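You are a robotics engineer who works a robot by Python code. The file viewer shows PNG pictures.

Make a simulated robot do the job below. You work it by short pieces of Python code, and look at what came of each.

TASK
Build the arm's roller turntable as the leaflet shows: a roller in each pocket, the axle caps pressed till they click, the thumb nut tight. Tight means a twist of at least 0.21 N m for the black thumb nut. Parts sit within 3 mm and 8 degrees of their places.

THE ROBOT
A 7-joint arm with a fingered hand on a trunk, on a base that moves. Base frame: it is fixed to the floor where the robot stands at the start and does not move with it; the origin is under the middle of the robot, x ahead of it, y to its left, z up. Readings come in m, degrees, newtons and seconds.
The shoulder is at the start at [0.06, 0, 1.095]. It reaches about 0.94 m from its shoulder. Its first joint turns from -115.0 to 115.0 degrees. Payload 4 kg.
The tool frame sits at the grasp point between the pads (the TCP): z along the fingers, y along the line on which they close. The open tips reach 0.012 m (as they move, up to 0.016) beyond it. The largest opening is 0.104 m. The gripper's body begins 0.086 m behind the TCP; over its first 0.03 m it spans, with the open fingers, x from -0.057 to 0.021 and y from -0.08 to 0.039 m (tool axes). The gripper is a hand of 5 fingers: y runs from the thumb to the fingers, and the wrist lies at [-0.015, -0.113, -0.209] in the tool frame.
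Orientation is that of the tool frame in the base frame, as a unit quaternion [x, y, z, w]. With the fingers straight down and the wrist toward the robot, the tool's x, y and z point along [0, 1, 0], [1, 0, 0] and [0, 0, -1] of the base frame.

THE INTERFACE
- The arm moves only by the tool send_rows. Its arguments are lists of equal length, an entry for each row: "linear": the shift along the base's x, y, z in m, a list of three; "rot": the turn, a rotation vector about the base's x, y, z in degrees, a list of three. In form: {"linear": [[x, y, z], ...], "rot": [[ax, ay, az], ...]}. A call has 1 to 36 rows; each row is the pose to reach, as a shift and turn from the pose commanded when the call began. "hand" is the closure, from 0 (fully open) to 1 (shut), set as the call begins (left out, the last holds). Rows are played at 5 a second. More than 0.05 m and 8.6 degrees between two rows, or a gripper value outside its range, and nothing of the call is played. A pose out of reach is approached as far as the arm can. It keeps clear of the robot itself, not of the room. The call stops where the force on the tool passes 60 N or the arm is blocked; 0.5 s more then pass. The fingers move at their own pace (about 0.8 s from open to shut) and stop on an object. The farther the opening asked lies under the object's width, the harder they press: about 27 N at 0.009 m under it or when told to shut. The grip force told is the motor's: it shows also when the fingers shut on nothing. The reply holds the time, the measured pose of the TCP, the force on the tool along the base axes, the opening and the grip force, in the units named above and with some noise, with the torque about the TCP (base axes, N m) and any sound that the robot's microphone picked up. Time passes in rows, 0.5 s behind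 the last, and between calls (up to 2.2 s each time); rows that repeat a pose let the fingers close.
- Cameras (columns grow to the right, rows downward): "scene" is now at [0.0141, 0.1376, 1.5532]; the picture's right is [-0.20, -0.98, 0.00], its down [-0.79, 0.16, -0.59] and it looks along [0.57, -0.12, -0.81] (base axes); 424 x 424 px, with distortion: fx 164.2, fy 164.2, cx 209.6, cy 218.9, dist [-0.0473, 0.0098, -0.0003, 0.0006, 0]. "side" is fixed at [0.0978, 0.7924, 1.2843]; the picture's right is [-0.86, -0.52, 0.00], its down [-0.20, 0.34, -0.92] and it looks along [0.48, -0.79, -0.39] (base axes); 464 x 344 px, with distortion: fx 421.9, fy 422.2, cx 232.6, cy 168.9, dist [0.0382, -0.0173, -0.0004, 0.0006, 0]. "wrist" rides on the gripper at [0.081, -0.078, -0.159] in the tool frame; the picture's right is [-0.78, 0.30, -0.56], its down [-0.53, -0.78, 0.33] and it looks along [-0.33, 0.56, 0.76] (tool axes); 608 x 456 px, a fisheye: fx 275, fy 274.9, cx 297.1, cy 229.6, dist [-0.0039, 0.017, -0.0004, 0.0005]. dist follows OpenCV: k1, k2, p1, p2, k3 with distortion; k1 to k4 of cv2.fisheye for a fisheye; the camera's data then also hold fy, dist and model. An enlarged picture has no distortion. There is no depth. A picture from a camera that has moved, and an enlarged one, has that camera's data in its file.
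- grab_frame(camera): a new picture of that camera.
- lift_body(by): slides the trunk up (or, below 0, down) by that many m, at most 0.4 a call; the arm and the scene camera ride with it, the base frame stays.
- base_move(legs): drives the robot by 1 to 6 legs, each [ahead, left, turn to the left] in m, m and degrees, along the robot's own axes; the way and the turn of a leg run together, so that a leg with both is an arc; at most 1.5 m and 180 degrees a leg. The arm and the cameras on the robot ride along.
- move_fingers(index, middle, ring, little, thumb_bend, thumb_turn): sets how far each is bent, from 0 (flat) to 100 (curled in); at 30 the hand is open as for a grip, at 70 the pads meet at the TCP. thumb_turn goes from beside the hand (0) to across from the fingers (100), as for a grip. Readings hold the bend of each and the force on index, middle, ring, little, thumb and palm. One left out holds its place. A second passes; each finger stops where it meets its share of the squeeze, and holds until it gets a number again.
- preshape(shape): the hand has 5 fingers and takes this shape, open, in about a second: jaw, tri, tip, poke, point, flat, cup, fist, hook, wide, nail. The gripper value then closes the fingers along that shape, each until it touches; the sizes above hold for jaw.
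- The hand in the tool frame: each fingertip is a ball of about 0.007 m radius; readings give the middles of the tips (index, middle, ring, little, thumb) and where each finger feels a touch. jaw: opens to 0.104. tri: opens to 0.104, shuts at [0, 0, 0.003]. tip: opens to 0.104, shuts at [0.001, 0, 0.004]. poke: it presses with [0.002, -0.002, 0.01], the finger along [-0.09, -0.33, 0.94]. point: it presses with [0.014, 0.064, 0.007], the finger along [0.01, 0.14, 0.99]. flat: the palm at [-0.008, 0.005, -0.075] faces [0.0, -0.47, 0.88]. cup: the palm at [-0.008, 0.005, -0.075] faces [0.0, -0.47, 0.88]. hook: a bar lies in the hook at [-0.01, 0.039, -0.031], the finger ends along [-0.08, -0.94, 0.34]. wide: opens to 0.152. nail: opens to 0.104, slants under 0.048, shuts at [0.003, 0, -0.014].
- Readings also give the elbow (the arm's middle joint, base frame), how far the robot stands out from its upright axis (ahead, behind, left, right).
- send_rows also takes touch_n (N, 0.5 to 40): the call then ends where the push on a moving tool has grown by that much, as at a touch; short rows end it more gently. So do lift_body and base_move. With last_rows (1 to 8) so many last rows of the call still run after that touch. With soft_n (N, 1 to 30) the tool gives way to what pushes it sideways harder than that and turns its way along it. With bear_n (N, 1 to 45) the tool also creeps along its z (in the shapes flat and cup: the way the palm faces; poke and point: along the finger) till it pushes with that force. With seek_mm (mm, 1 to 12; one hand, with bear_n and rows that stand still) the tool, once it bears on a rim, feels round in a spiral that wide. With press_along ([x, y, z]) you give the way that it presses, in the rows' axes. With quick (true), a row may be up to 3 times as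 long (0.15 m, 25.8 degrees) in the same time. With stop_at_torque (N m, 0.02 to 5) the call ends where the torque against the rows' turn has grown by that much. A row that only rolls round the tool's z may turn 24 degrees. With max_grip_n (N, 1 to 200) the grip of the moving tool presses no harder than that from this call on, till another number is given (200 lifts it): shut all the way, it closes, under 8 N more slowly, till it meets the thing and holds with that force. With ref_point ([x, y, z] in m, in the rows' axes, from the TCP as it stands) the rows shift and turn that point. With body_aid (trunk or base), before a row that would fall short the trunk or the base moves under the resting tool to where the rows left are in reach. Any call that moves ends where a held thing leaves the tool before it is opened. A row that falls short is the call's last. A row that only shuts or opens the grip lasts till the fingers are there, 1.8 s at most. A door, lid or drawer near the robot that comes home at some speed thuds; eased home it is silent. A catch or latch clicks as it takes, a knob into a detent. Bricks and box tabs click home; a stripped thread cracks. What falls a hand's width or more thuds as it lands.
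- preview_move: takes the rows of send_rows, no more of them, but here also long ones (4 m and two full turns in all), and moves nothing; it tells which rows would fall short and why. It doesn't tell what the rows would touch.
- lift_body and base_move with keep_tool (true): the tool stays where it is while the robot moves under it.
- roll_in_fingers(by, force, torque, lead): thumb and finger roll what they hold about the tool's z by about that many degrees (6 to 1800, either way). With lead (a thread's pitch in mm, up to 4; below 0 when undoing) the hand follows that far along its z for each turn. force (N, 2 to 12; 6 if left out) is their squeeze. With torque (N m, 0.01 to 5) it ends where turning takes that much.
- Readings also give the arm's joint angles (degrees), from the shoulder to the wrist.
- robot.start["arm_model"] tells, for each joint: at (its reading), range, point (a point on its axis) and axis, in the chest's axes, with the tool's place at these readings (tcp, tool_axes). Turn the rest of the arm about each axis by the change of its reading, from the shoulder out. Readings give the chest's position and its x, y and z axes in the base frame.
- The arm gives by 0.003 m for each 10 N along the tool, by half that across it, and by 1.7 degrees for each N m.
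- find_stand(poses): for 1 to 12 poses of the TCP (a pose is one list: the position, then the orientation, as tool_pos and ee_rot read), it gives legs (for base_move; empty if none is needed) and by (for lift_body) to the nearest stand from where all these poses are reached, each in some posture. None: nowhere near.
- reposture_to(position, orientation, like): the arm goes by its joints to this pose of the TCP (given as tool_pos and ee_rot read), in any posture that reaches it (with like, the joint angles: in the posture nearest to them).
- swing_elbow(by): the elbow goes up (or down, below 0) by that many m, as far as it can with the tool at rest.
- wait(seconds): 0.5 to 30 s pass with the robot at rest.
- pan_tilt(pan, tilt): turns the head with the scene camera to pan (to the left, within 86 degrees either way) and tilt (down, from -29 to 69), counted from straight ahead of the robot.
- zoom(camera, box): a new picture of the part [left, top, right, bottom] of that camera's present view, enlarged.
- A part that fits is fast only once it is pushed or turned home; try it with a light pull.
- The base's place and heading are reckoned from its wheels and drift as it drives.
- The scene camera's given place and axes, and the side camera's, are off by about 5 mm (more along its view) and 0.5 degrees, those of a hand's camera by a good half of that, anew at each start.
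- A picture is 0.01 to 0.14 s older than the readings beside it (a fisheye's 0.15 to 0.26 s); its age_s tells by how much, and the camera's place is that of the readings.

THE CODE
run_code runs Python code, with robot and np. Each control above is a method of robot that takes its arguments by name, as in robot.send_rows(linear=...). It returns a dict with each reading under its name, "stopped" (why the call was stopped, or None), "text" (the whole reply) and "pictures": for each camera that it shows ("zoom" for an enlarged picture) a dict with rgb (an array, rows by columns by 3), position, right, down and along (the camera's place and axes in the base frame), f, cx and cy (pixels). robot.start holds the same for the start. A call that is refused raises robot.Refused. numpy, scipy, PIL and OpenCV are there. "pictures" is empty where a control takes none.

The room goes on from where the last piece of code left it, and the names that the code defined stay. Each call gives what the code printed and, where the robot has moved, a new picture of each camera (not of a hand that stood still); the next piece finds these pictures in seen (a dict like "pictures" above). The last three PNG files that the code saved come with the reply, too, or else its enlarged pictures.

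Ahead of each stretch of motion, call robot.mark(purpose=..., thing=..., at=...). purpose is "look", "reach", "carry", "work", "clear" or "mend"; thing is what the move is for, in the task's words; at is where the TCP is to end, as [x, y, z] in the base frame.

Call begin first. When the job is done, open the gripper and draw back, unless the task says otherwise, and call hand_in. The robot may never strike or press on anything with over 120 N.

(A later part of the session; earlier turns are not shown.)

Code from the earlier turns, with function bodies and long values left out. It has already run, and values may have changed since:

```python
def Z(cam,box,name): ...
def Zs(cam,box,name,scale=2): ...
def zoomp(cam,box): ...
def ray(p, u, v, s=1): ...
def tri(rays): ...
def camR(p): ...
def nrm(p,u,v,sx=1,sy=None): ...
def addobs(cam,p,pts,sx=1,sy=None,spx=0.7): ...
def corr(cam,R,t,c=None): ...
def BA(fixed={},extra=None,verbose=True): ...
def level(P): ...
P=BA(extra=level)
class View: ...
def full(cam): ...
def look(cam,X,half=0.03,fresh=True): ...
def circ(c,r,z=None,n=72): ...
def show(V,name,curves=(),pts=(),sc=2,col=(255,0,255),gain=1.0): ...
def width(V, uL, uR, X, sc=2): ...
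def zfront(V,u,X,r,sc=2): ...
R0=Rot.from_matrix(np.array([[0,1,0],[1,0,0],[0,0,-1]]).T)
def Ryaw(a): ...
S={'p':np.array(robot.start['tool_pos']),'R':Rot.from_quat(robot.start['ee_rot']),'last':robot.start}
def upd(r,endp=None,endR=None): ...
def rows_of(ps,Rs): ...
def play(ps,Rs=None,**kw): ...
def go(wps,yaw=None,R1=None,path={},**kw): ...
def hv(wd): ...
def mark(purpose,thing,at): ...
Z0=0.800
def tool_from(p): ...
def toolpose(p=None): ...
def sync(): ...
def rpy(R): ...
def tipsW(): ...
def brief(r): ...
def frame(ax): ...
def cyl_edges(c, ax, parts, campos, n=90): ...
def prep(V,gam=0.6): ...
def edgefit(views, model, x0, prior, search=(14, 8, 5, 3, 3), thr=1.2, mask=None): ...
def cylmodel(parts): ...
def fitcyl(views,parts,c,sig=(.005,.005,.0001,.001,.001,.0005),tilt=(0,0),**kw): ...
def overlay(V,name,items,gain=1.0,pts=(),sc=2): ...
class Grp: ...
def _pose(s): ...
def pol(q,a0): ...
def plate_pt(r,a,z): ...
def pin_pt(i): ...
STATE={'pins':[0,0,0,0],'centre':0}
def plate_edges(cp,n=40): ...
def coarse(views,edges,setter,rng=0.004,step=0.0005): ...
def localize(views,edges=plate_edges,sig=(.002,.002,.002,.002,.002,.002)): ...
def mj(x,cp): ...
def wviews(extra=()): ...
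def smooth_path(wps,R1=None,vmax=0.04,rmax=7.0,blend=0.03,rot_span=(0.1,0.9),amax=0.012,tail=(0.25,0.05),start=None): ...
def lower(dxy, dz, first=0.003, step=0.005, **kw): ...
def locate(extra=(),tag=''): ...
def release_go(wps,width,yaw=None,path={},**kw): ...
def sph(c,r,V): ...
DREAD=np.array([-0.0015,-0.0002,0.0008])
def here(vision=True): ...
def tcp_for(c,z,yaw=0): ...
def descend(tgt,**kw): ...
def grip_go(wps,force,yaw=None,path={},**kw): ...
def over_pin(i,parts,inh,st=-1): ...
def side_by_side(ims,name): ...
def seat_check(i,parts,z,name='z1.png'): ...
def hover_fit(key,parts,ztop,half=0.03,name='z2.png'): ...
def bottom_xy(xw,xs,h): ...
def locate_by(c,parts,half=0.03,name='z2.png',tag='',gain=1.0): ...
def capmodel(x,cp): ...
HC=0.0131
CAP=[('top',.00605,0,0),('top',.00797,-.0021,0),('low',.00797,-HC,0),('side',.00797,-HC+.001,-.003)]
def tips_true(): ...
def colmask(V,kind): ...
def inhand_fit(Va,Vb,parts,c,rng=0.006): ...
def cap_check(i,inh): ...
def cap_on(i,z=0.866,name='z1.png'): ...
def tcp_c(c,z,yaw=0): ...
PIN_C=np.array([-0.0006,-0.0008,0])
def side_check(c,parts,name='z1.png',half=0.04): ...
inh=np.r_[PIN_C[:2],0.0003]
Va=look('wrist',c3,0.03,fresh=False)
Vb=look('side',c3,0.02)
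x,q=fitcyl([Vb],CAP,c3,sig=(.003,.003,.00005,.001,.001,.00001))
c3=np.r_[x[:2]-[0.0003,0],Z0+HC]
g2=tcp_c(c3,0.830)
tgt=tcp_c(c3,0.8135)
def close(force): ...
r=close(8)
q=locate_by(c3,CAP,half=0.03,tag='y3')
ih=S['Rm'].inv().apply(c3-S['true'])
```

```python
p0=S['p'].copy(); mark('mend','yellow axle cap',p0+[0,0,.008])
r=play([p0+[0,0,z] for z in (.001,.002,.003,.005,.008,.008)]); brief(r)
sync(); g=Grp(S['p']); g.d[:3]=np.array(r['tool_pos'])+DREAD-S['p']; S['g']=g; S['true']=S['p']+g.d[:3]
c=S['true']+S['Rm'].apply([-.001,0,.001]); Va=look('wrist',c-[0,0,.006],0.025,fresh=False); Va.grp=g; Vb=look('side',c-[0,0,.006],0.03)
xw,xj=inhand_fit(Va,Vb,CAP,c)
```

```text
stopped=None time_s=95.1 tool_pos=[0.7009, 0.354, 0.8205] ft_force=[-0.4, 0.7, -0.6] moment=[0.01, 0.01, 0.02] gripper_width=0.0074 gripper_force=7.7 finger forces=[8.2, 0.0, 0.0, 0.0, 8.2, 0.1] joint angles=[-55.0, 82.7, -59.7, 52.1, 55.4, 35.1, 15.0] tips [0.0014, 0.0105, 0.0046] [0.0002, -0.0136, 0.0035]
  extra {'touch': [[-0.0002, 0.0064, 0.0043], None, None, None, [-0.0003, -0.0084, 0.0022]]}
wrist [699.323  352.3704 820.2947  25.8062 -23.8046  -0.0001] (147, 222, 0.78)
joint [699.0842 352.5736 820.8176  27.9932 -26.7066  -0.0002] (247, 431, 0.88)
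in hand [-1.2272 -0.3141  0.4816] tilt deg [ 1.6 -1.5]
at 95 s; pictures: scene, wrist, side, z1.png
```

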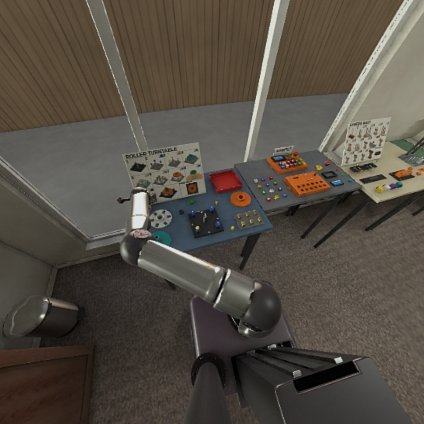

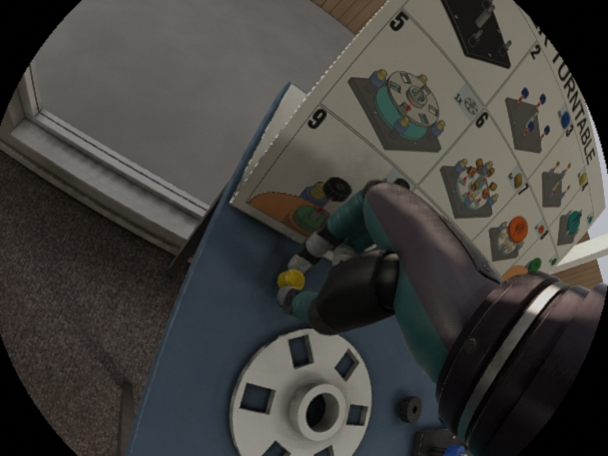

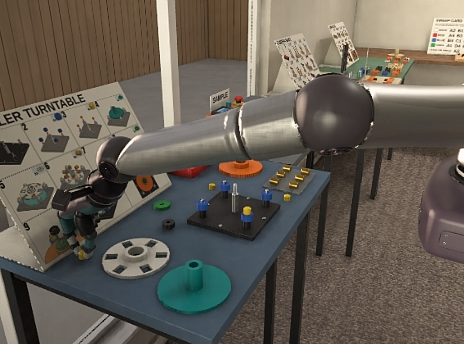

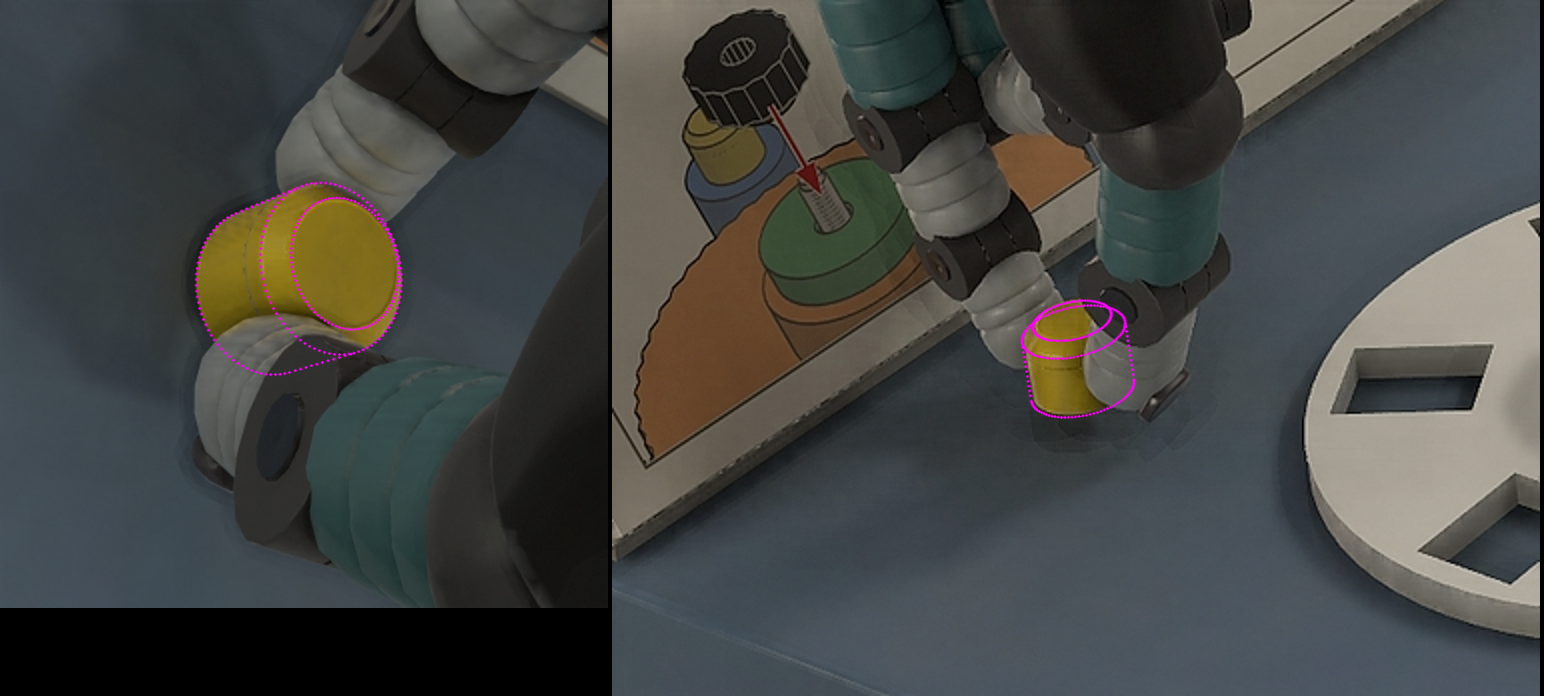

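```python
here(False); inh=np.array([-0.0012,-0.0003,0.0005])
tgt=np.r_[pin_pt(0)[:2]-R0.apply(inh)[:2]+[0,-0.001],0.8561+0.004+HC+0.0005]; mark('carry','yellow axle cap',tgt-[0,0,.012])
r=go([np.r_[S['p'][:2]-[0.004,0],0.89],np.r_[tgt[:2],0.895],tgt],path=dict(vmax=0.04,amax=0.01,blend=0.035,tail=(.4,.15,.03))); brief(r)
xj,d=cap_check(0,inh)
```

```text
stopped=None time_s=98.4 tool_pos=[0.594, 0.1085, 0.8737] ft_force=[0.2, 0.2, 0.0] moment=[0.0, 0.03, -0.01] gripper_width=0.0062 gripper_force=7.9 finger forces=[8.1, 0.0, 0.0, 0.1, 8.1, 0.1] joint angles=[-24.7, 40.6, -15.6, 104.3, 74.5, 0.7, -58.1] tips [0.0014, 0.0105, 0.0046] [0.0008, -0.014, 0.0031]
  extra {'touch': [[0.0012, 0.0071, 0.0042], None, None, None, [0.0004, -0.0093, 0.003]]}
loc d [-2.31  0.56  0.21] [ 0.03 -0.08 -0.14] (276, 405, 0.52)
pin0 true [592.8824 109.6936 875.1652] true-read [-1.12  1.19  1.47] rpy [-0.01  0.06 -0.19]
wrist [592.258  108.9046 874.6591 -13.0548   1.6443  -0.0001] (159, 212, 0.41)
joint [592.1421 108.9826 874.8614 -13.1987  -0.5929  -0.0002] (275, 456, 0.74)
in hand [-0.7114 -0.7389  0.3061] tilt deg [-0.8 -0. ]
to go [-1.6911  0.1182] gap 5.701027508839385
at 98 s; pictures: scene, wrist, side, z1.png
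```

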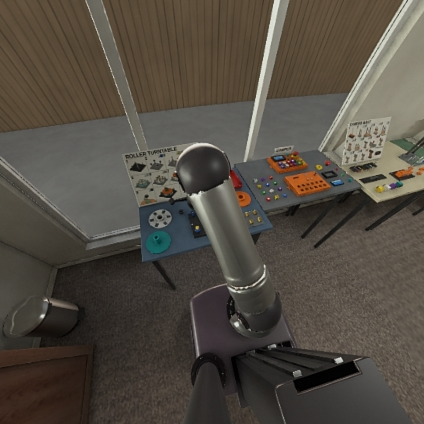

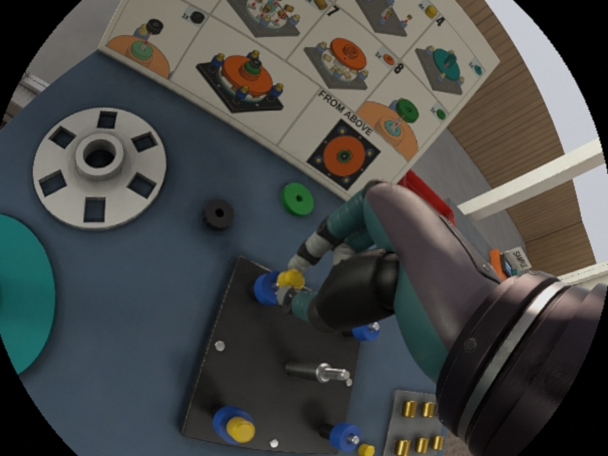

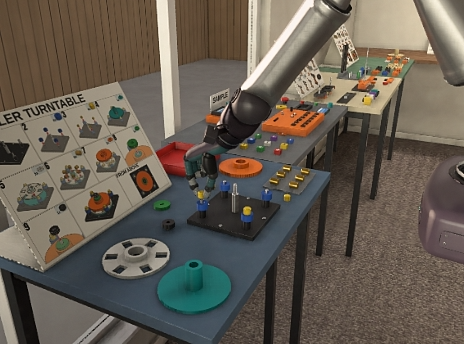

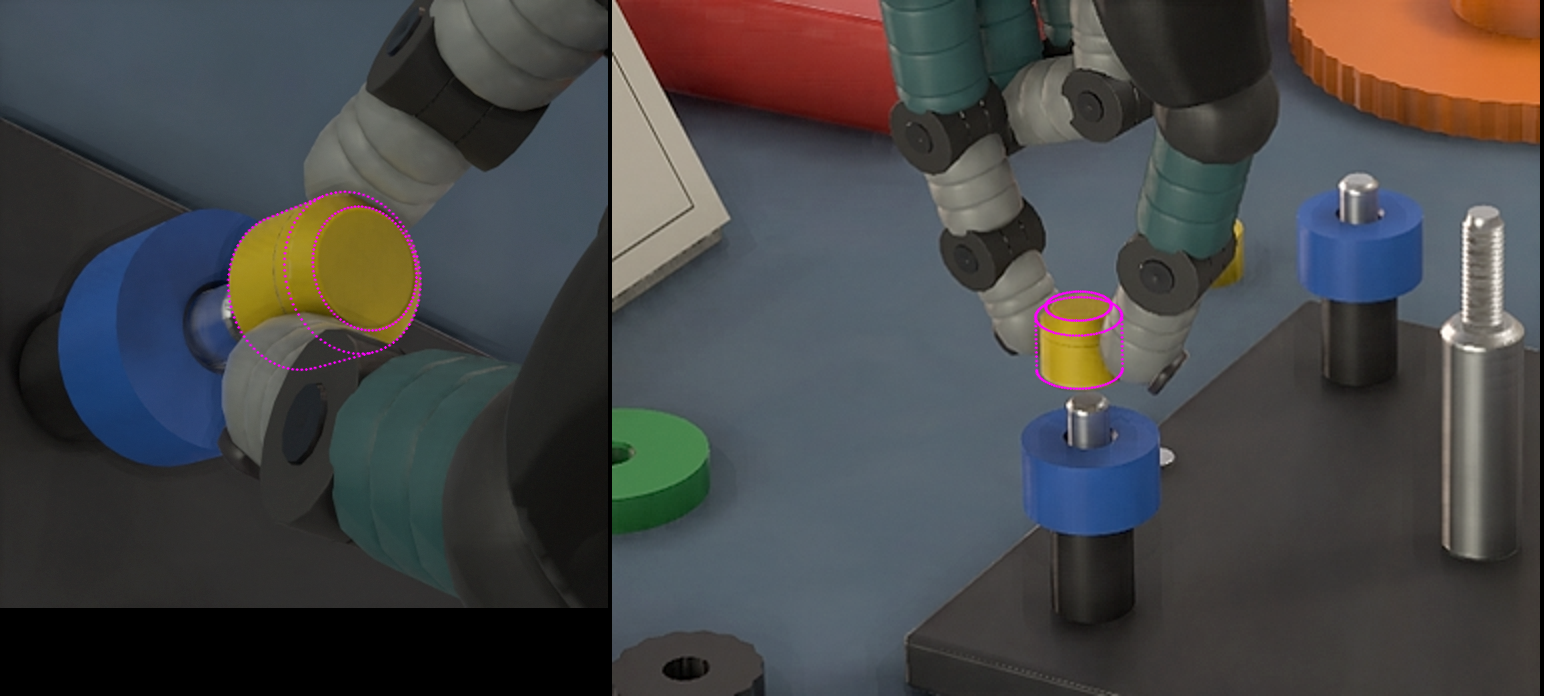

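```python
here(); dz=xj[2]-0.8622; mark('carry','yellow axle cap',S['p']+np.r_[d,-dz])
r=lower(d,dz,first=0.0025,step=0.0022,touch_n=4); brief(r)
xj,d=cap_check(0,inh)
```

```text
stopped=None time_s=100.0 tool_pos=[0.5924, 0.1095, 0.861] ft_force=[0.9, 0.9, 2.6] moment=[-0.03, 0.02, 0.02] gripper_width=0.0064 gripper_force=7.9 finger forces=[8.8, 0.0, 0.0, 0.1, 7.9, 0.1] joint angles=[-16.4, 41.1, -4.8, 104.6, 69.6, -5.3, -57.2] tips [0.0014, 0.0105, 0.0046] [0.0008, -0.014, 0.0031]
  extra {'touch': [[0.0007, 0.007, 0.0041], None, None, None, [0.0013, -0.0079, 0.0029]]}
loc d [-2.02 -0.05  0.48] [-0.09  0.08 -0.09] (276, 380, 0.45)
pin0 true [590.8631 109.7557 862.4369] true-read [-1.54  0.26  1.44] rpy [-0.06  0.07 -0.24]
wrist [590.8699 108.9007 861.9459   1.1475   3.3951   0.0001] (160, 221, 0.58)
joint [590.6082 108.9565 862.5159   3.4724 -20.0747  -0.0001] (308, 457, 0.69)
in hand [-0.7998 -0.2528 -0.0795] tilt deg [ 0.2 -1.2]
to go [-0.0279  0.0171] gap -6.64447169189375
at 100 s; pictures: scene, wrist, side, z1.png
```

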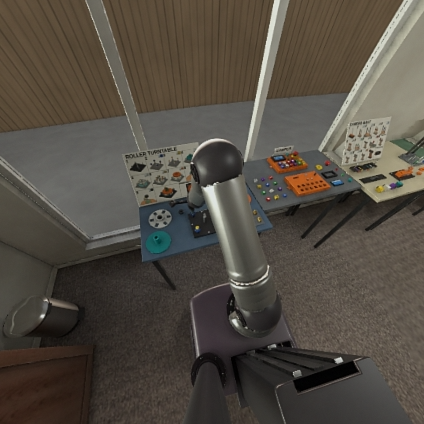

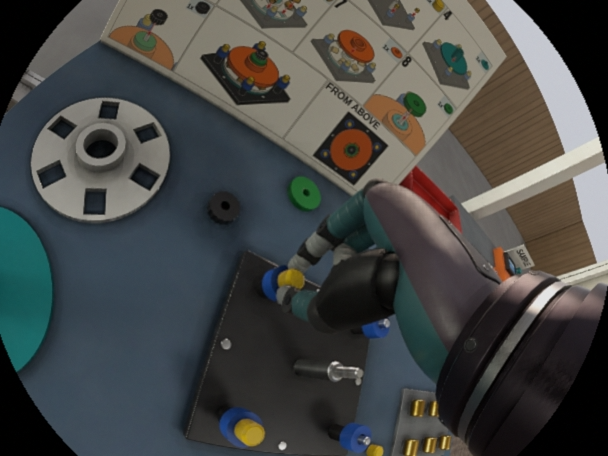

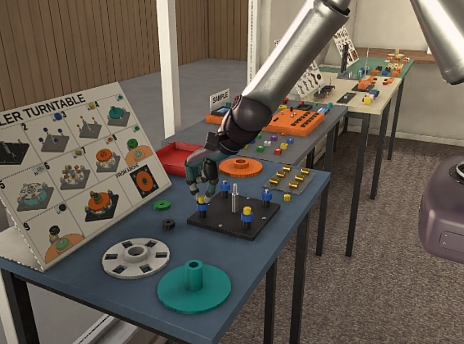

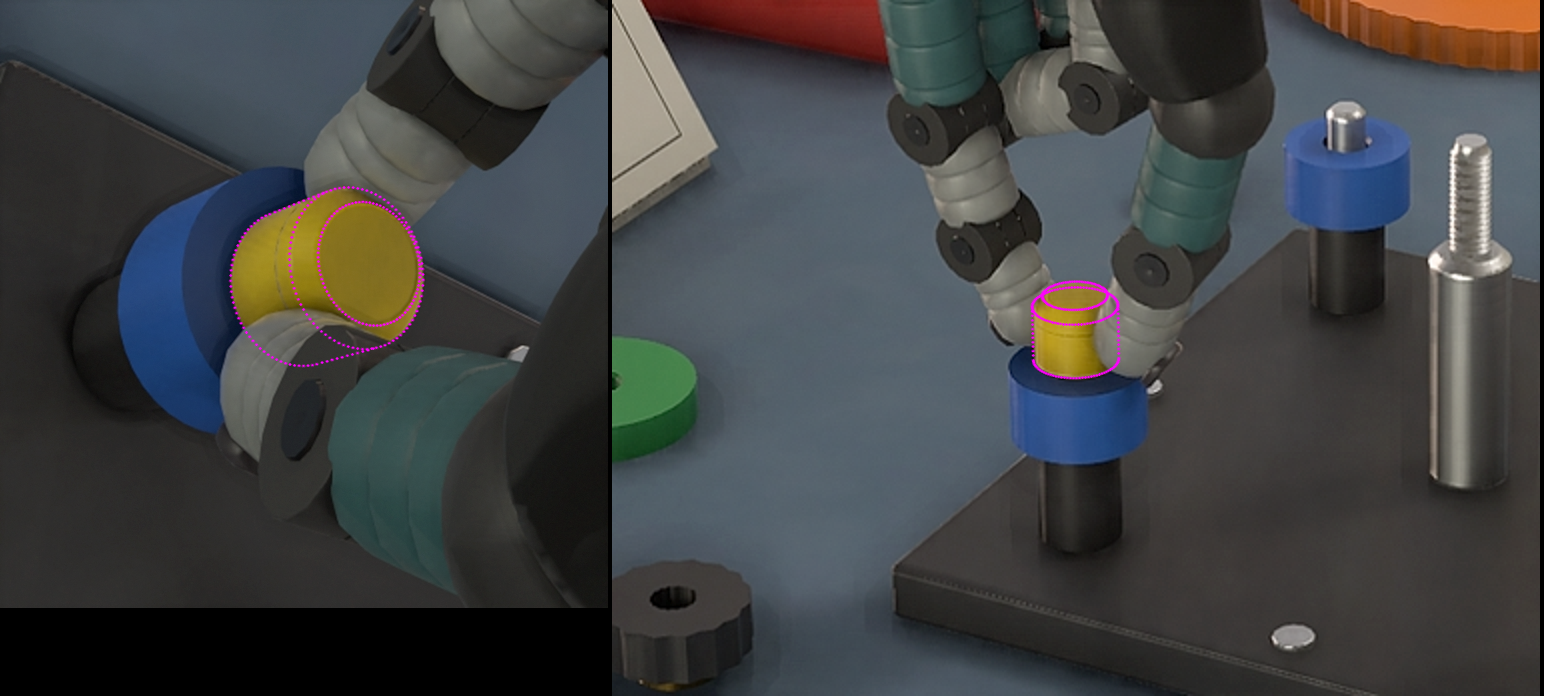

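```python
here(); p0=S['p'].copy(); mark('work','yellow axle cap',p0-[0,0,.0015])
r=play([p0]+[p0-[0,0,z] for z in np.arange(.0015,.0091,.0015)],max_grip_n=20,touch_n=14); brief(r)
xj,d=cap_check(0,inh)
```

```text
stopped=stopped in row 7: the force on the tool changed by as much as was asked; the commanded pose now lies on the row's line, as far along as the tool got time_s=102.2 tool_pos=[0.5927, 0.1099, 0.86] ft_force=[-0.2, 0.8, 1.4] moment=[0.0, -0.07, 0.06] gripper_width=0.0071 gripper_force=20.2 finger forces=[22.1, 0.0, 0.1, 0.1, 21.0, 0.0] joint angles=[-13.8, 41.3, -1.5, 104.8, 66.6, -7.4, -55.5] tips [0.0011, 0.0106, 0.0046] [0.0003, -0.0132, 0.0028]
  extra {'touch': [[0.0012, 0.008, 0.0041], None, None, None, [0.001, -0.0081, 0.0017]], 'heard': 'snap', 'stopped in row 7': "the force on the tool changed by as much as was asked; the commanded pose now lies on the row's line, as far along as the tool got"}
loc d [-1.39 -0.54  1.03] [ 0.12  0.04 -0.15] (90, 139, 0.59)
pin0 true [591.436  109.6468 859.6252] true-read [-1.26 -0.25 -0.37] rpy [ 0.05 -0.32 -0.18]
wrist [591.4845 108.8417 860.7329  16.9019   7.1073   0.    ] (173, 217, 0.51)
joint [591.1619 109.1942 861.5052  30.1105   5.8436  -0.0002] (305, 456, 0.7)
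in hand [-0.4551 -0.262  -1.881 ] tilt deg [1.7 0.3]
to go [-0.3343  0.1218] gap -7.65523437682325
at 102 s; pictures: scene, wrist, side, z1.png
```

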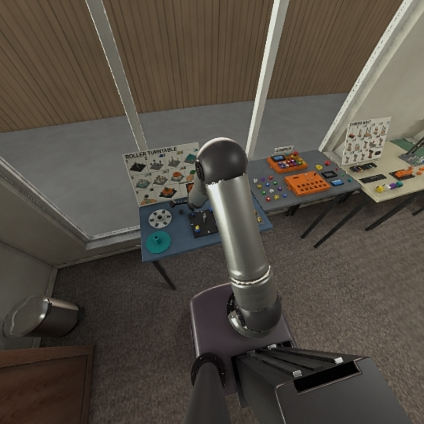

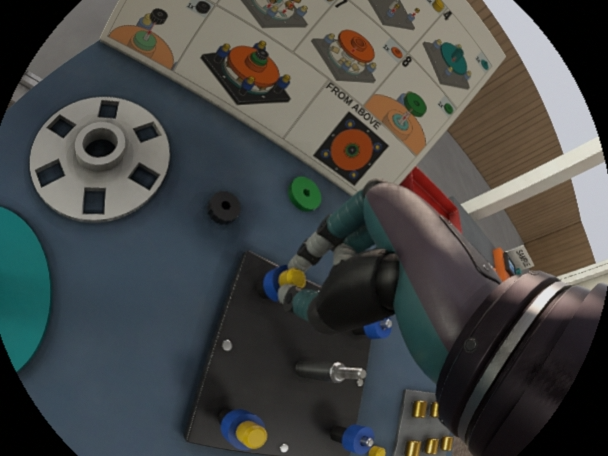

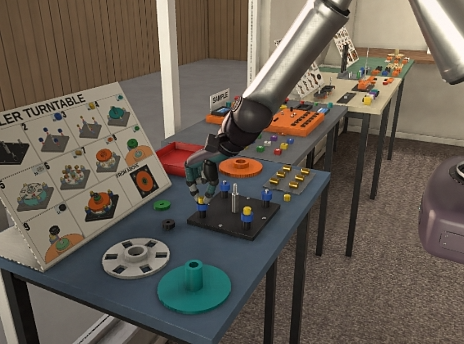

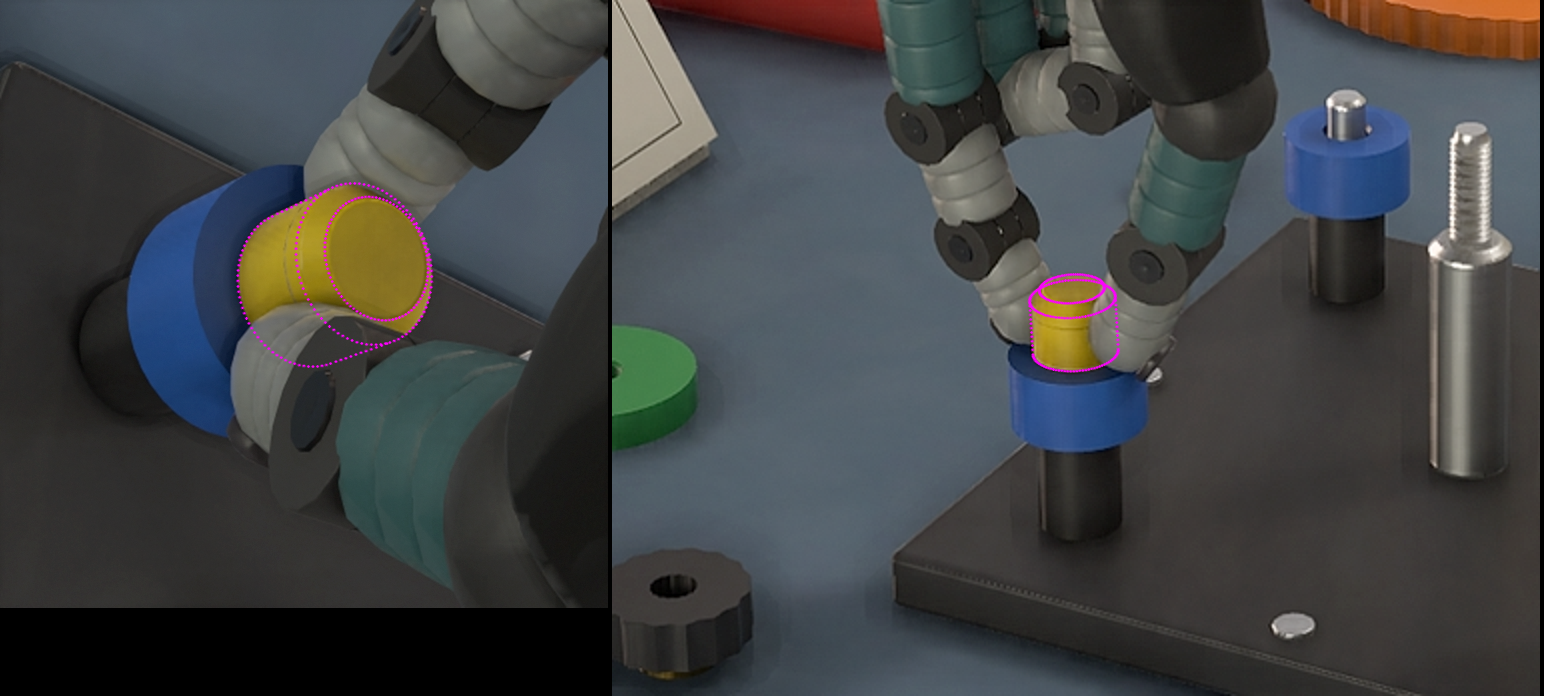

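```python
def pull(up=0.0022):
    p0=S['p'].copy(); mark('work','yellow axle cap',p0)
    r=play([p0+[0,0,up]]*3); brief(r); return r
here(); r=pull(); xj=cap_on(0,name='z3.png')
assert r['mean force'][2]<-1 and xj[2]<0.8622
STATE['pins'][0]=2
c1=np.array([0.66735,-0.0431,Z0+HC])
here(); g2=tcp_c(c1,0.832); mark('reach','yellow axle cap',g2-[0,0,.018])
wps=[np.r_[S['p'][:2],0.898],np.r_[g2[:2],0.89],g2]; pth=dict(vmax=0.04,amax=0.012,blend=0.035,tail=(.3,.1,.02))
r=release_go(wps,0.030,path=pth,max_grip_n=8); brief(r)
P['y1']=c1; x,q=hover_fit('y1',CAP,Z0+HC,half=0.025)
```

```text
stopped=None time_s=102.9 tool_pos=[0.5924, 0.1108, 0.8586] ft_force=[2.8, 1.3, -1.9] moment=[-0.02, 0.01, 0.03] gripper_width=0.0066 gripper_force=19.7 finger forces=[22.4, 0.1, 0.1, 0.0, 18.5, 0.0] joint angles=[-15.5, 41.1, -3.7, 104.8, 68.5, -5.9, -56.6] tips [0.0004, 0.0111, 0.0057] [0.0012, -0.012, 0.0031]
  extra {'mean force': [2.77, 1.54, -1.73], 'touch': [[0.0008, 0.0082, 0.0042], None, None, None, [0.0021, -0.008, 0.0019]]}
loc d [-0.24 -3.01 -0.29] [-0.2   0.24 -0.22] (107, 143, 0.53)
pin0 true [591.532  109.142  858.7417] true-read [-0.87 -1.66  0.14] rpy [-0.13  0.36 -0.2 ]
cap top [590.9296 109.0387 861.4229] tilt [ 0.2 -1.1] (286, 452, 0.62) side only 861.4550480499329 (182, 236, 0.33)
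stopped=None time_s=107.1 tool_pos=[0.6679, -0.0423, 0.8339] ft_force=[1.1, -0.1, 0.2] moment=[0.0, -0.05, 0.01] gripper_width=0.0317 gripper_force=0.0 finger forces=[0.1, 0.0, 0.0, 0.0, 0.1, 0.0] joint angles=[-5.7, 53.0, -18.0, 89.1, 86.1, 14.7, -81.3] tips [0.0006, 0.0226, 0.0036] [0.0, -0.0226, 0.003]
loc d [-2.2  -0.65  1.01] [-0.32 -0.13  0.09] (237, 322, 0.45)
y1 true [665.8806 -42.2049 835.096 ] true-read [-2.02  0.1   1.2 ] rpy [-0.25  0.01  0.03]
y1 [667.6989 -43.3927 813.1161   0.1404   0.0026  -0.0246] (225, 247, 0.37) [ 0.6673 -0.0431  0.8131]
at 107 s; pictures: scene, wrist, side, z3.png, z2.png
```

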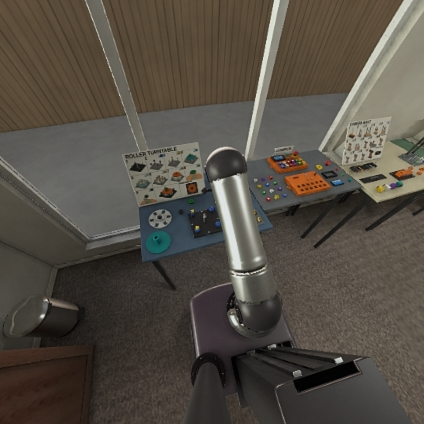

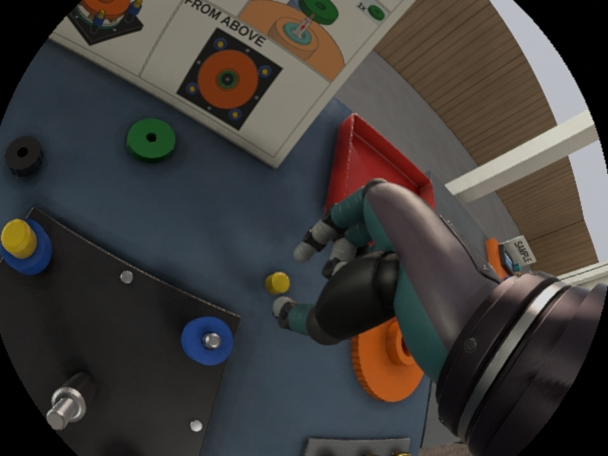

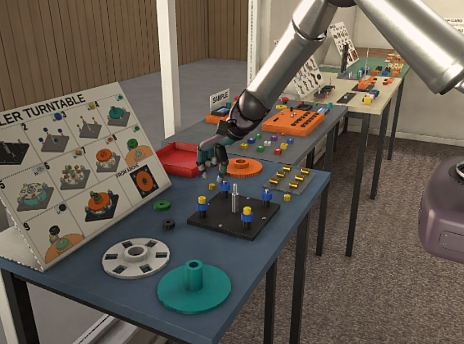

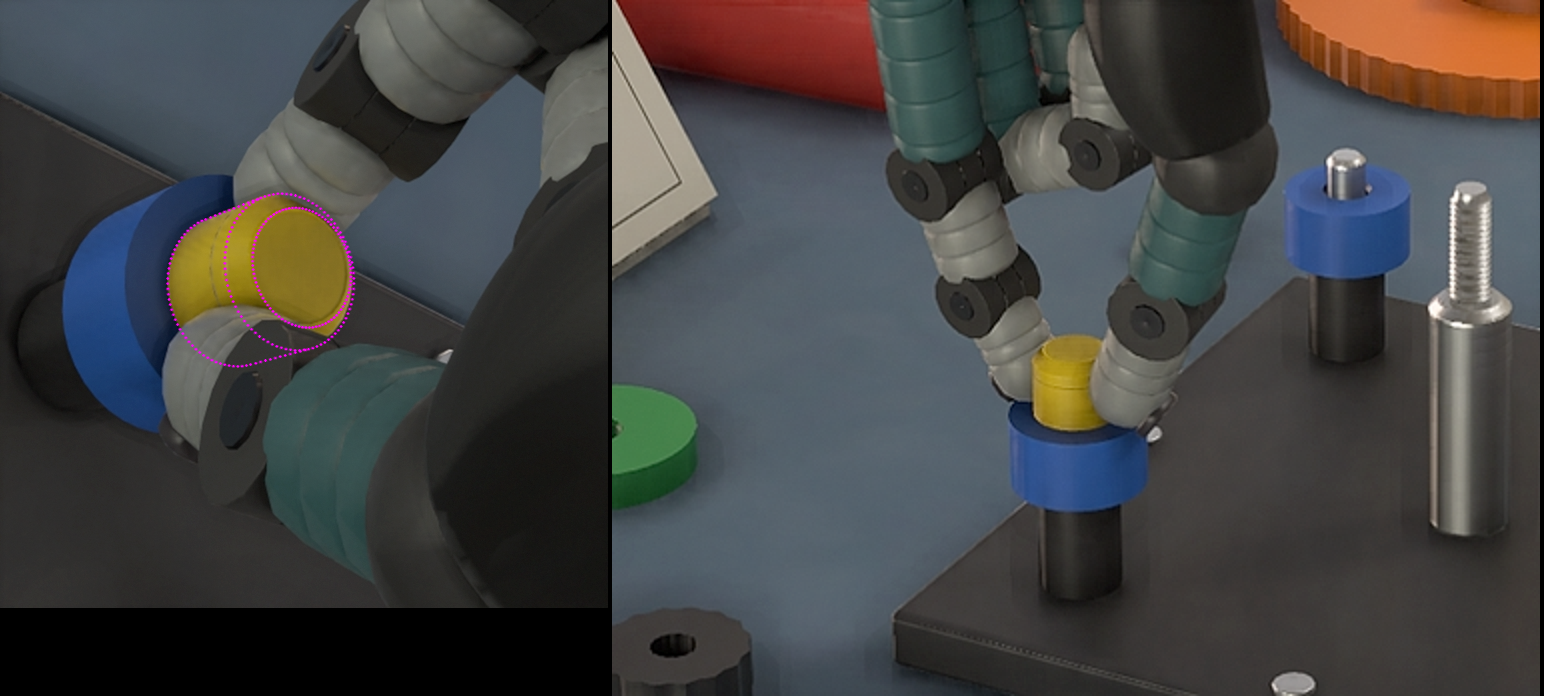

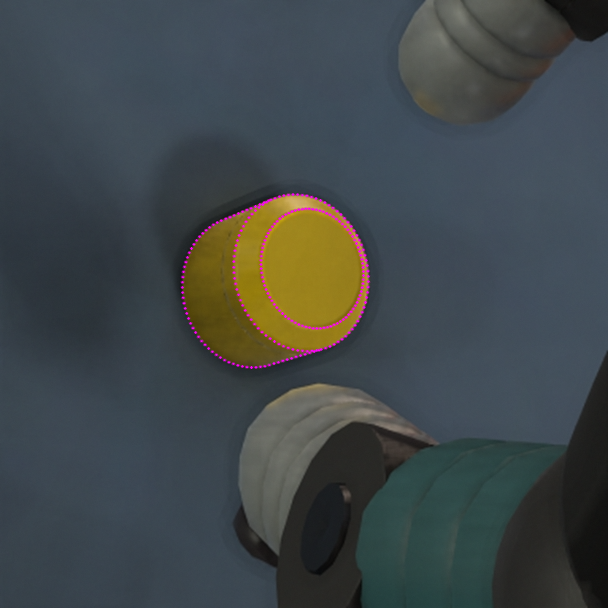

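```python
PIN_C=np.array([-0.0008,-0.0006,0])
def pick_cap(c,zg=0.8141):
    here(); tgt=tcp_c(c,zg); mark('reach','yellow axle cap',tgt)
    r=descend(tgt); brief(r)
    q=locate_by(c,CAP,half=0.03,tag='cap'); ih=S['Rm'].inv().apply(c-S['true']); print('in hand',ih*1000)
    assert abs(ih[0]-PIN_C[0])<0.001 and abs(ih[1]-PIN_C[1])<0.002 and 'touch' not in r
    r=close(8); assert min(r['finger forces'][0],r['finger forces'][4])>4
def carry_cap(i,ztr=0.888):
    here(); inh=np.r_[PIN_C[:2],0.001]
    tgt=tcp_c(pin_pt(i),0.8561+0.0035+HC+0.001); mark('carry','yellow axle cap',tgt-[0,0,.012])
    r=go([np.r_[S['p'][:2],ztr],np.r_[tgt[:2],ztr+.002],tgt],path=dict(vmax=0.03,amax=0.008,blend=0.025,tail=(.4,.15,.03))); brief(r)
    return cap_check(i,inh)
pick_cap(np.r_[x[:2],Z0+HC])
xj,d=carry_cap(3)
```

```text
stopped=None time_s=108.3 tool_pos=[0.6708, -0.0444, 0.8134] ft_force=[0.2, -0.2, -0.2] moment=[-0.03, -0.02, 0.01] gripper_width=0.0317 gripper_force=0.0 finger forces=[0.1, 0.0, 0.0, 0.0, 0.0, 0.0] joint angles=[-3.8, 55.5, -15.4, 87.7, 91.0, 13.3, -87.1] tips [0.0006, 0.0226, 0.0036] [0.0, -0.0226, 0.003]
cap true [669.6333 -43.7057 815.4016] true-read [-1.17  0.69  2.  ] (210, 247, 0.3)
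in hand [ 0.3084 -1.9314  2.3048]
Traceback (most recent call last):
  File "code49", line 14, in <module>
    pick_cap(np.r_[x[:2],Z0+HC])
    ~~~~~~~~^^^^^^^^^^^^^^^^^^^^
  File "code49", line 7, in pick_cap
    assert abs(ih[0]-PIN_C[0])<0.001 and abs(ih[1]-PIN_C[1])<0.002 and 'touch' not in r
           ^^^^^^^^^^^^^^^^^^^^^^^^^^^^^^^^^^^^^^^^^^^^^^^^^^^^^^^^^^^^^^^^^^^^^^^^^^^^
AssertionError
at 108 s; pictures: scene, wrist, side, z2.png
```

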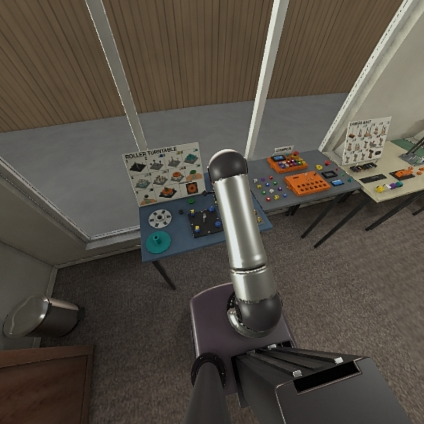

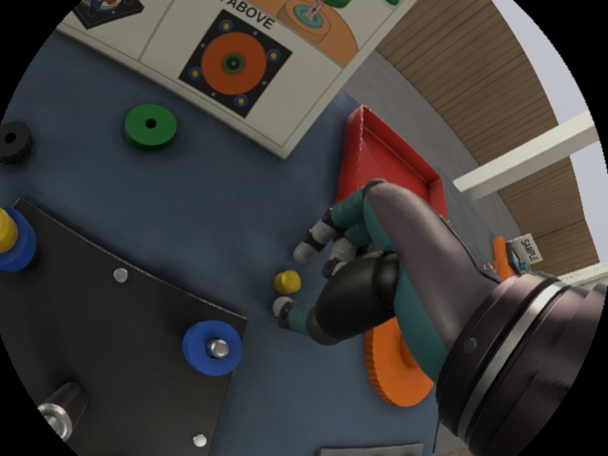

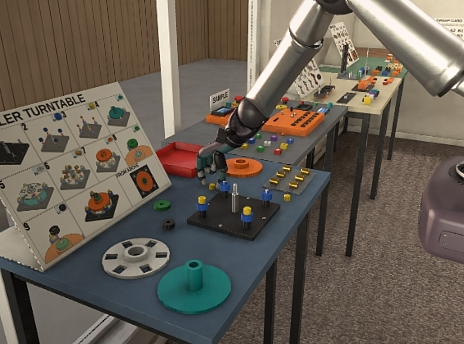

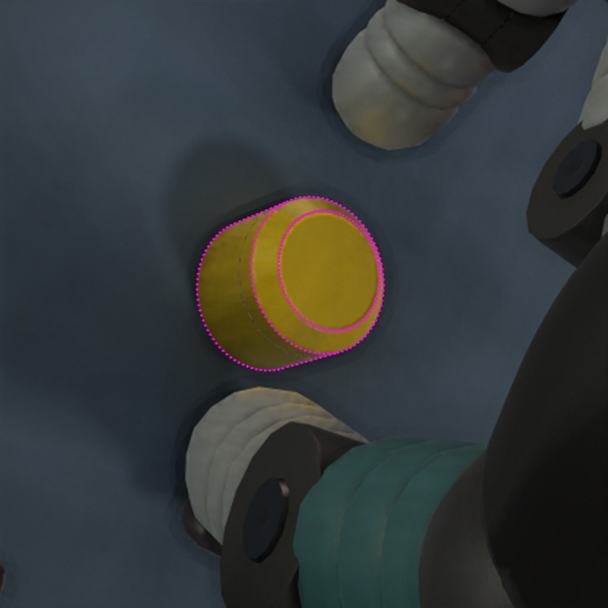

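```python
c=np.r_[x[:2],Z0+HC]
def nudge_close(c,parts,force=8,yaw=0,pin=None,dz=0.0):
    pin=PIN_C if pin is None else pin
    here(); tgt=np.r_[(np.r_[c[:2],0]-Ryaw(yaw).apply(pin))[:2],S['p'][2]+dz]
    r=play([tgt]); brief(r)
    r=close(force); return r
mark('reach','yellow axle cap',tcp_c(c,0.814))
r=nudge_close(c,CAP,dz=-0.0003); assert min(r['finger forces'][0],r['finger forces'][4])>4
locate(tag='held'); xj,d=carry_cap(3)
```

```text
stopped=None time_s=109.0 tool_pos=[0.671, -0.0411, 0.8133] ft_force=[0.0, -0.1, 0.4] moment=[-0.03, 0.0, -0.01] gripper_width=0.0317 gripper_force=0.1 finger forces=[0.1, 0.1, 0.1, 0.0, 0.0, 0.1] joint angles=[-3.7, 55.4, -15.0, 88.1, 92.3, 12.9, -88.6] tips [0.0006, 0.0226, 0.0036] [0.0, -0.0226, 0.003]
stopped=None time_s=110.9 tool_pos=[0.6708, -0.041, 0.8132] ft_force=[-0.3, 0.0, -0.9] moment=[-0.03, 0.01, 0.02] gripper_width=0.0126 gripper_force=7.9 finger forces=[7.3, 0.1, 0.0, 0.0, 7.2, 0.0] joint angles=[-3.7, 55.4, -15.0, 88.1, 92.3, 12.9, -88.6] tips [0.0012, 0.0112, 0.0031] [-0.0005, -0.0154, 0.0027]
  extra {'mean force': [0.09, -0.12, 0.19], 'touch': [[0.0012, 0.0077, 0.0031], None, None, None, [-0.0012, -0.0092, 0.0025]]}
loc d [-2.41 -0.47 -1.18] [ 0.44 -0.04  0.02] (93, 116, 0.33)
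held true [668.0393 -41.3875 813.0254] true-read [-2.76 -0.39 -0.17] rpy [ 0.59  0.02 -0.09]
stopped=None time_s=113.5 tool_pos=[0.602, 0.0002, 0.8729] ft_force=[-0.6, 0.5, 0.0] moment=[-0.01, 0.02, 0.01] gripper_width=0.0122 gripper_force=8.2 finger forces=[6.4, 0.1, 0.1, 0.0, 6.5, 0.1] joint angles=[-10.2, 40.6, -15.7, 104.7, 101.1, 9.6, -96.4] tips [0.0012, 0.0112, 0.0031] [0.0009, -0.0134, 0.0029]
  extra {'touch': [[0.0008, 0.007, 0.0032], None, None, None, [-0.0004, -0.0071, 0.0033]]}
loc d [-1.82 -0.6   0.26] [-0.26 -0.08  0.18] (284, 400, 0.56)
pin3 true [601.1677   0.4373 872.4622] true-read [-0.83  0.24 -0.44] rpy [-0.11  0.12  0.11]
wrist [601.2206  -1.1218 871.4603 -45.6075 -15.4341  -0.    ] (153, 220, 0.69)
joint [600.8971  -0.8162 872.1238 -45.8519 -14.6228  -0.0002] (208, 435, 1.05)
in hand [-1.2547 -0.2678  0.3361] tilt deg [-2.6 -0.8]
to go [-1.2738  0.2413] gap 2.9634045703031964
at 114 s; pictures: scene, wrist, side, z1.png
```

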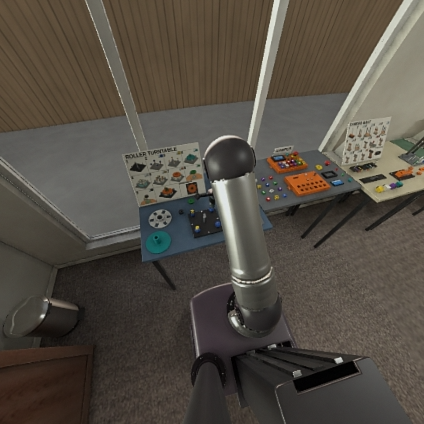

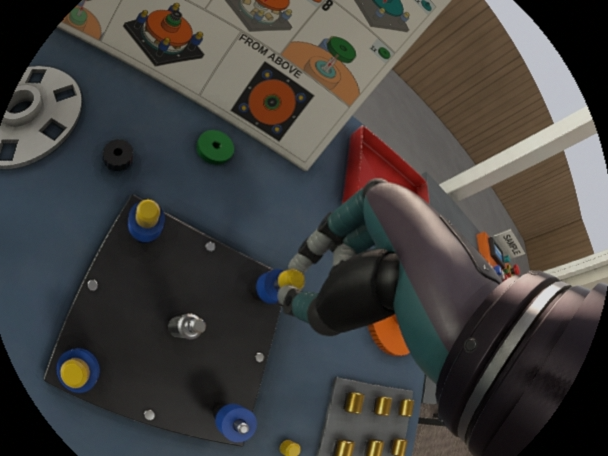

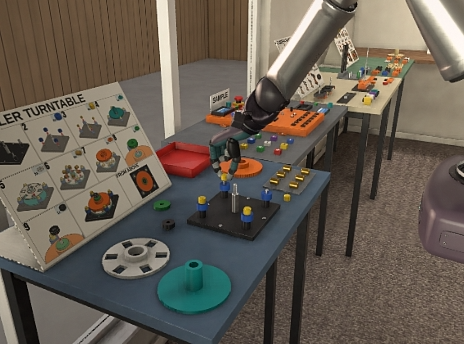

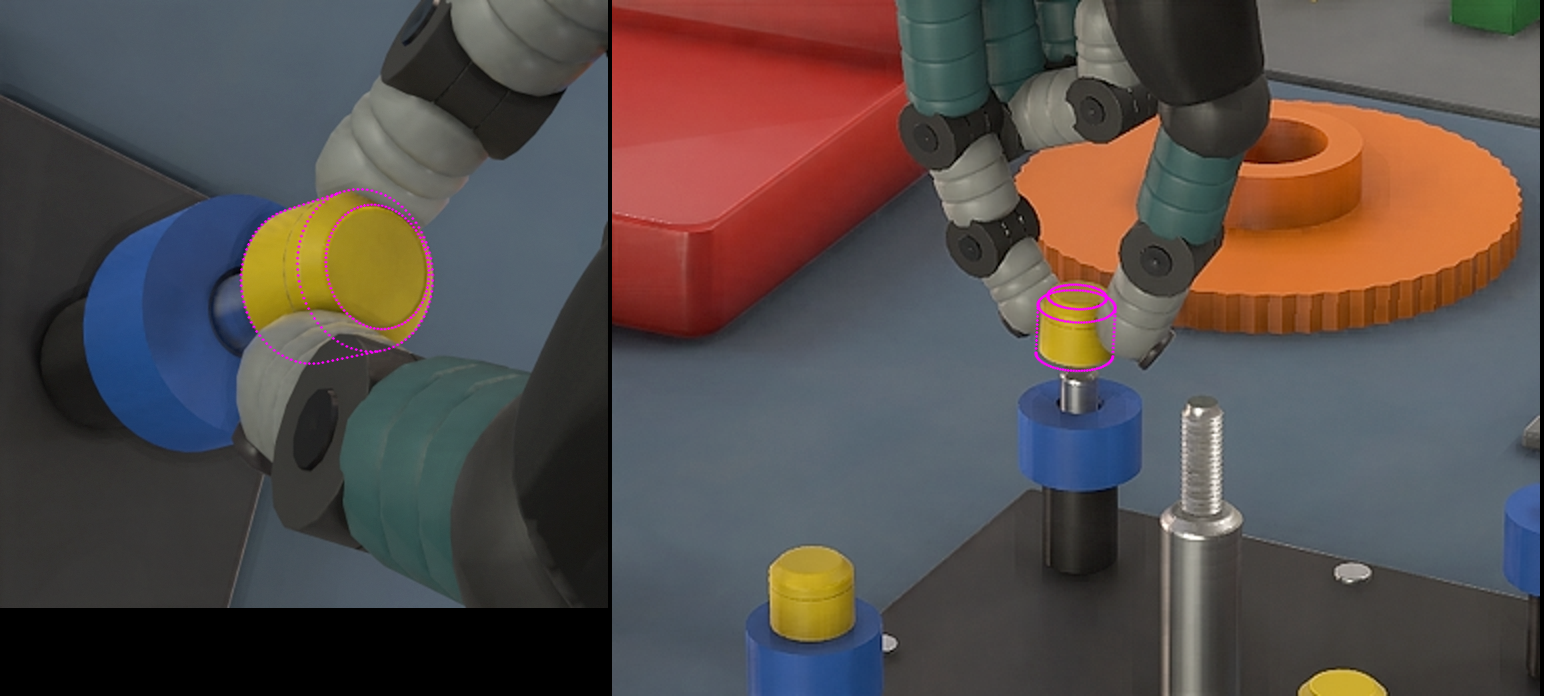

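```python
d=np.array([-0.001,0.0]); inh=np.array([-0.0012,-0.0003,0.0003])
here(); dz=0.8727-0.8622; mark('carry','yellow axle cap',S['p']+np.r_[d,-dz])
r=lower(d,dz,first=0.0012,step=0.002,touch_n=4); brief(r)
xj,d=cap_check(3,inh)
```

```text
stopped=None time_s=115.3 tool_pos=[0.6017, 0.0, 0.8622] ft_force=[0.4, 0.6, 0.2] moment=[-0.02, -0.02, 0.0] gripper_width=0.0122 gripper_force=7.8 finger forces=[6.9, 0.0, 0.0, 0.1, 6.4, 0.1] joint angles=[-12.4, 42.5, -18.6, 104.7, 107.7, 11.6, -101.5] tips [0.0012, 0.0112, 0.0031] [0.0009, -0.0134, 0.0029]
  extra {'touch': [[0.0006, 0.0084, 0.0029], None, None, None, [0.0002, -0.0079, 0.0027]]}
loc d [-1.93 -0.9   0.52] [ 0.19 -0.24  0.06] (269, 408, 0.66)
pin3 true [600.584   -0.2674 861.9287] true-read [-1.12 -0.27 -0.27] rpy [ 0.29 -0.06  0.03]
wrist [600.3844  -1.4471 861.6125 -48.7372 -28.3817  -0.0001] (144, 219, 0.68)
joint [599.6834  -0.6458 863.1987 -44.2692 -15.0631  -0.0002] (262, 462, 0.84)
in hand [-0.3769 -0.9045 -1.2678] tilt deg [-2.5 -0.9]
to go [-0.259   0.2311] gap -5.961652619715929
at 115 s; pictures: scene, wrist, side, z1.png
```

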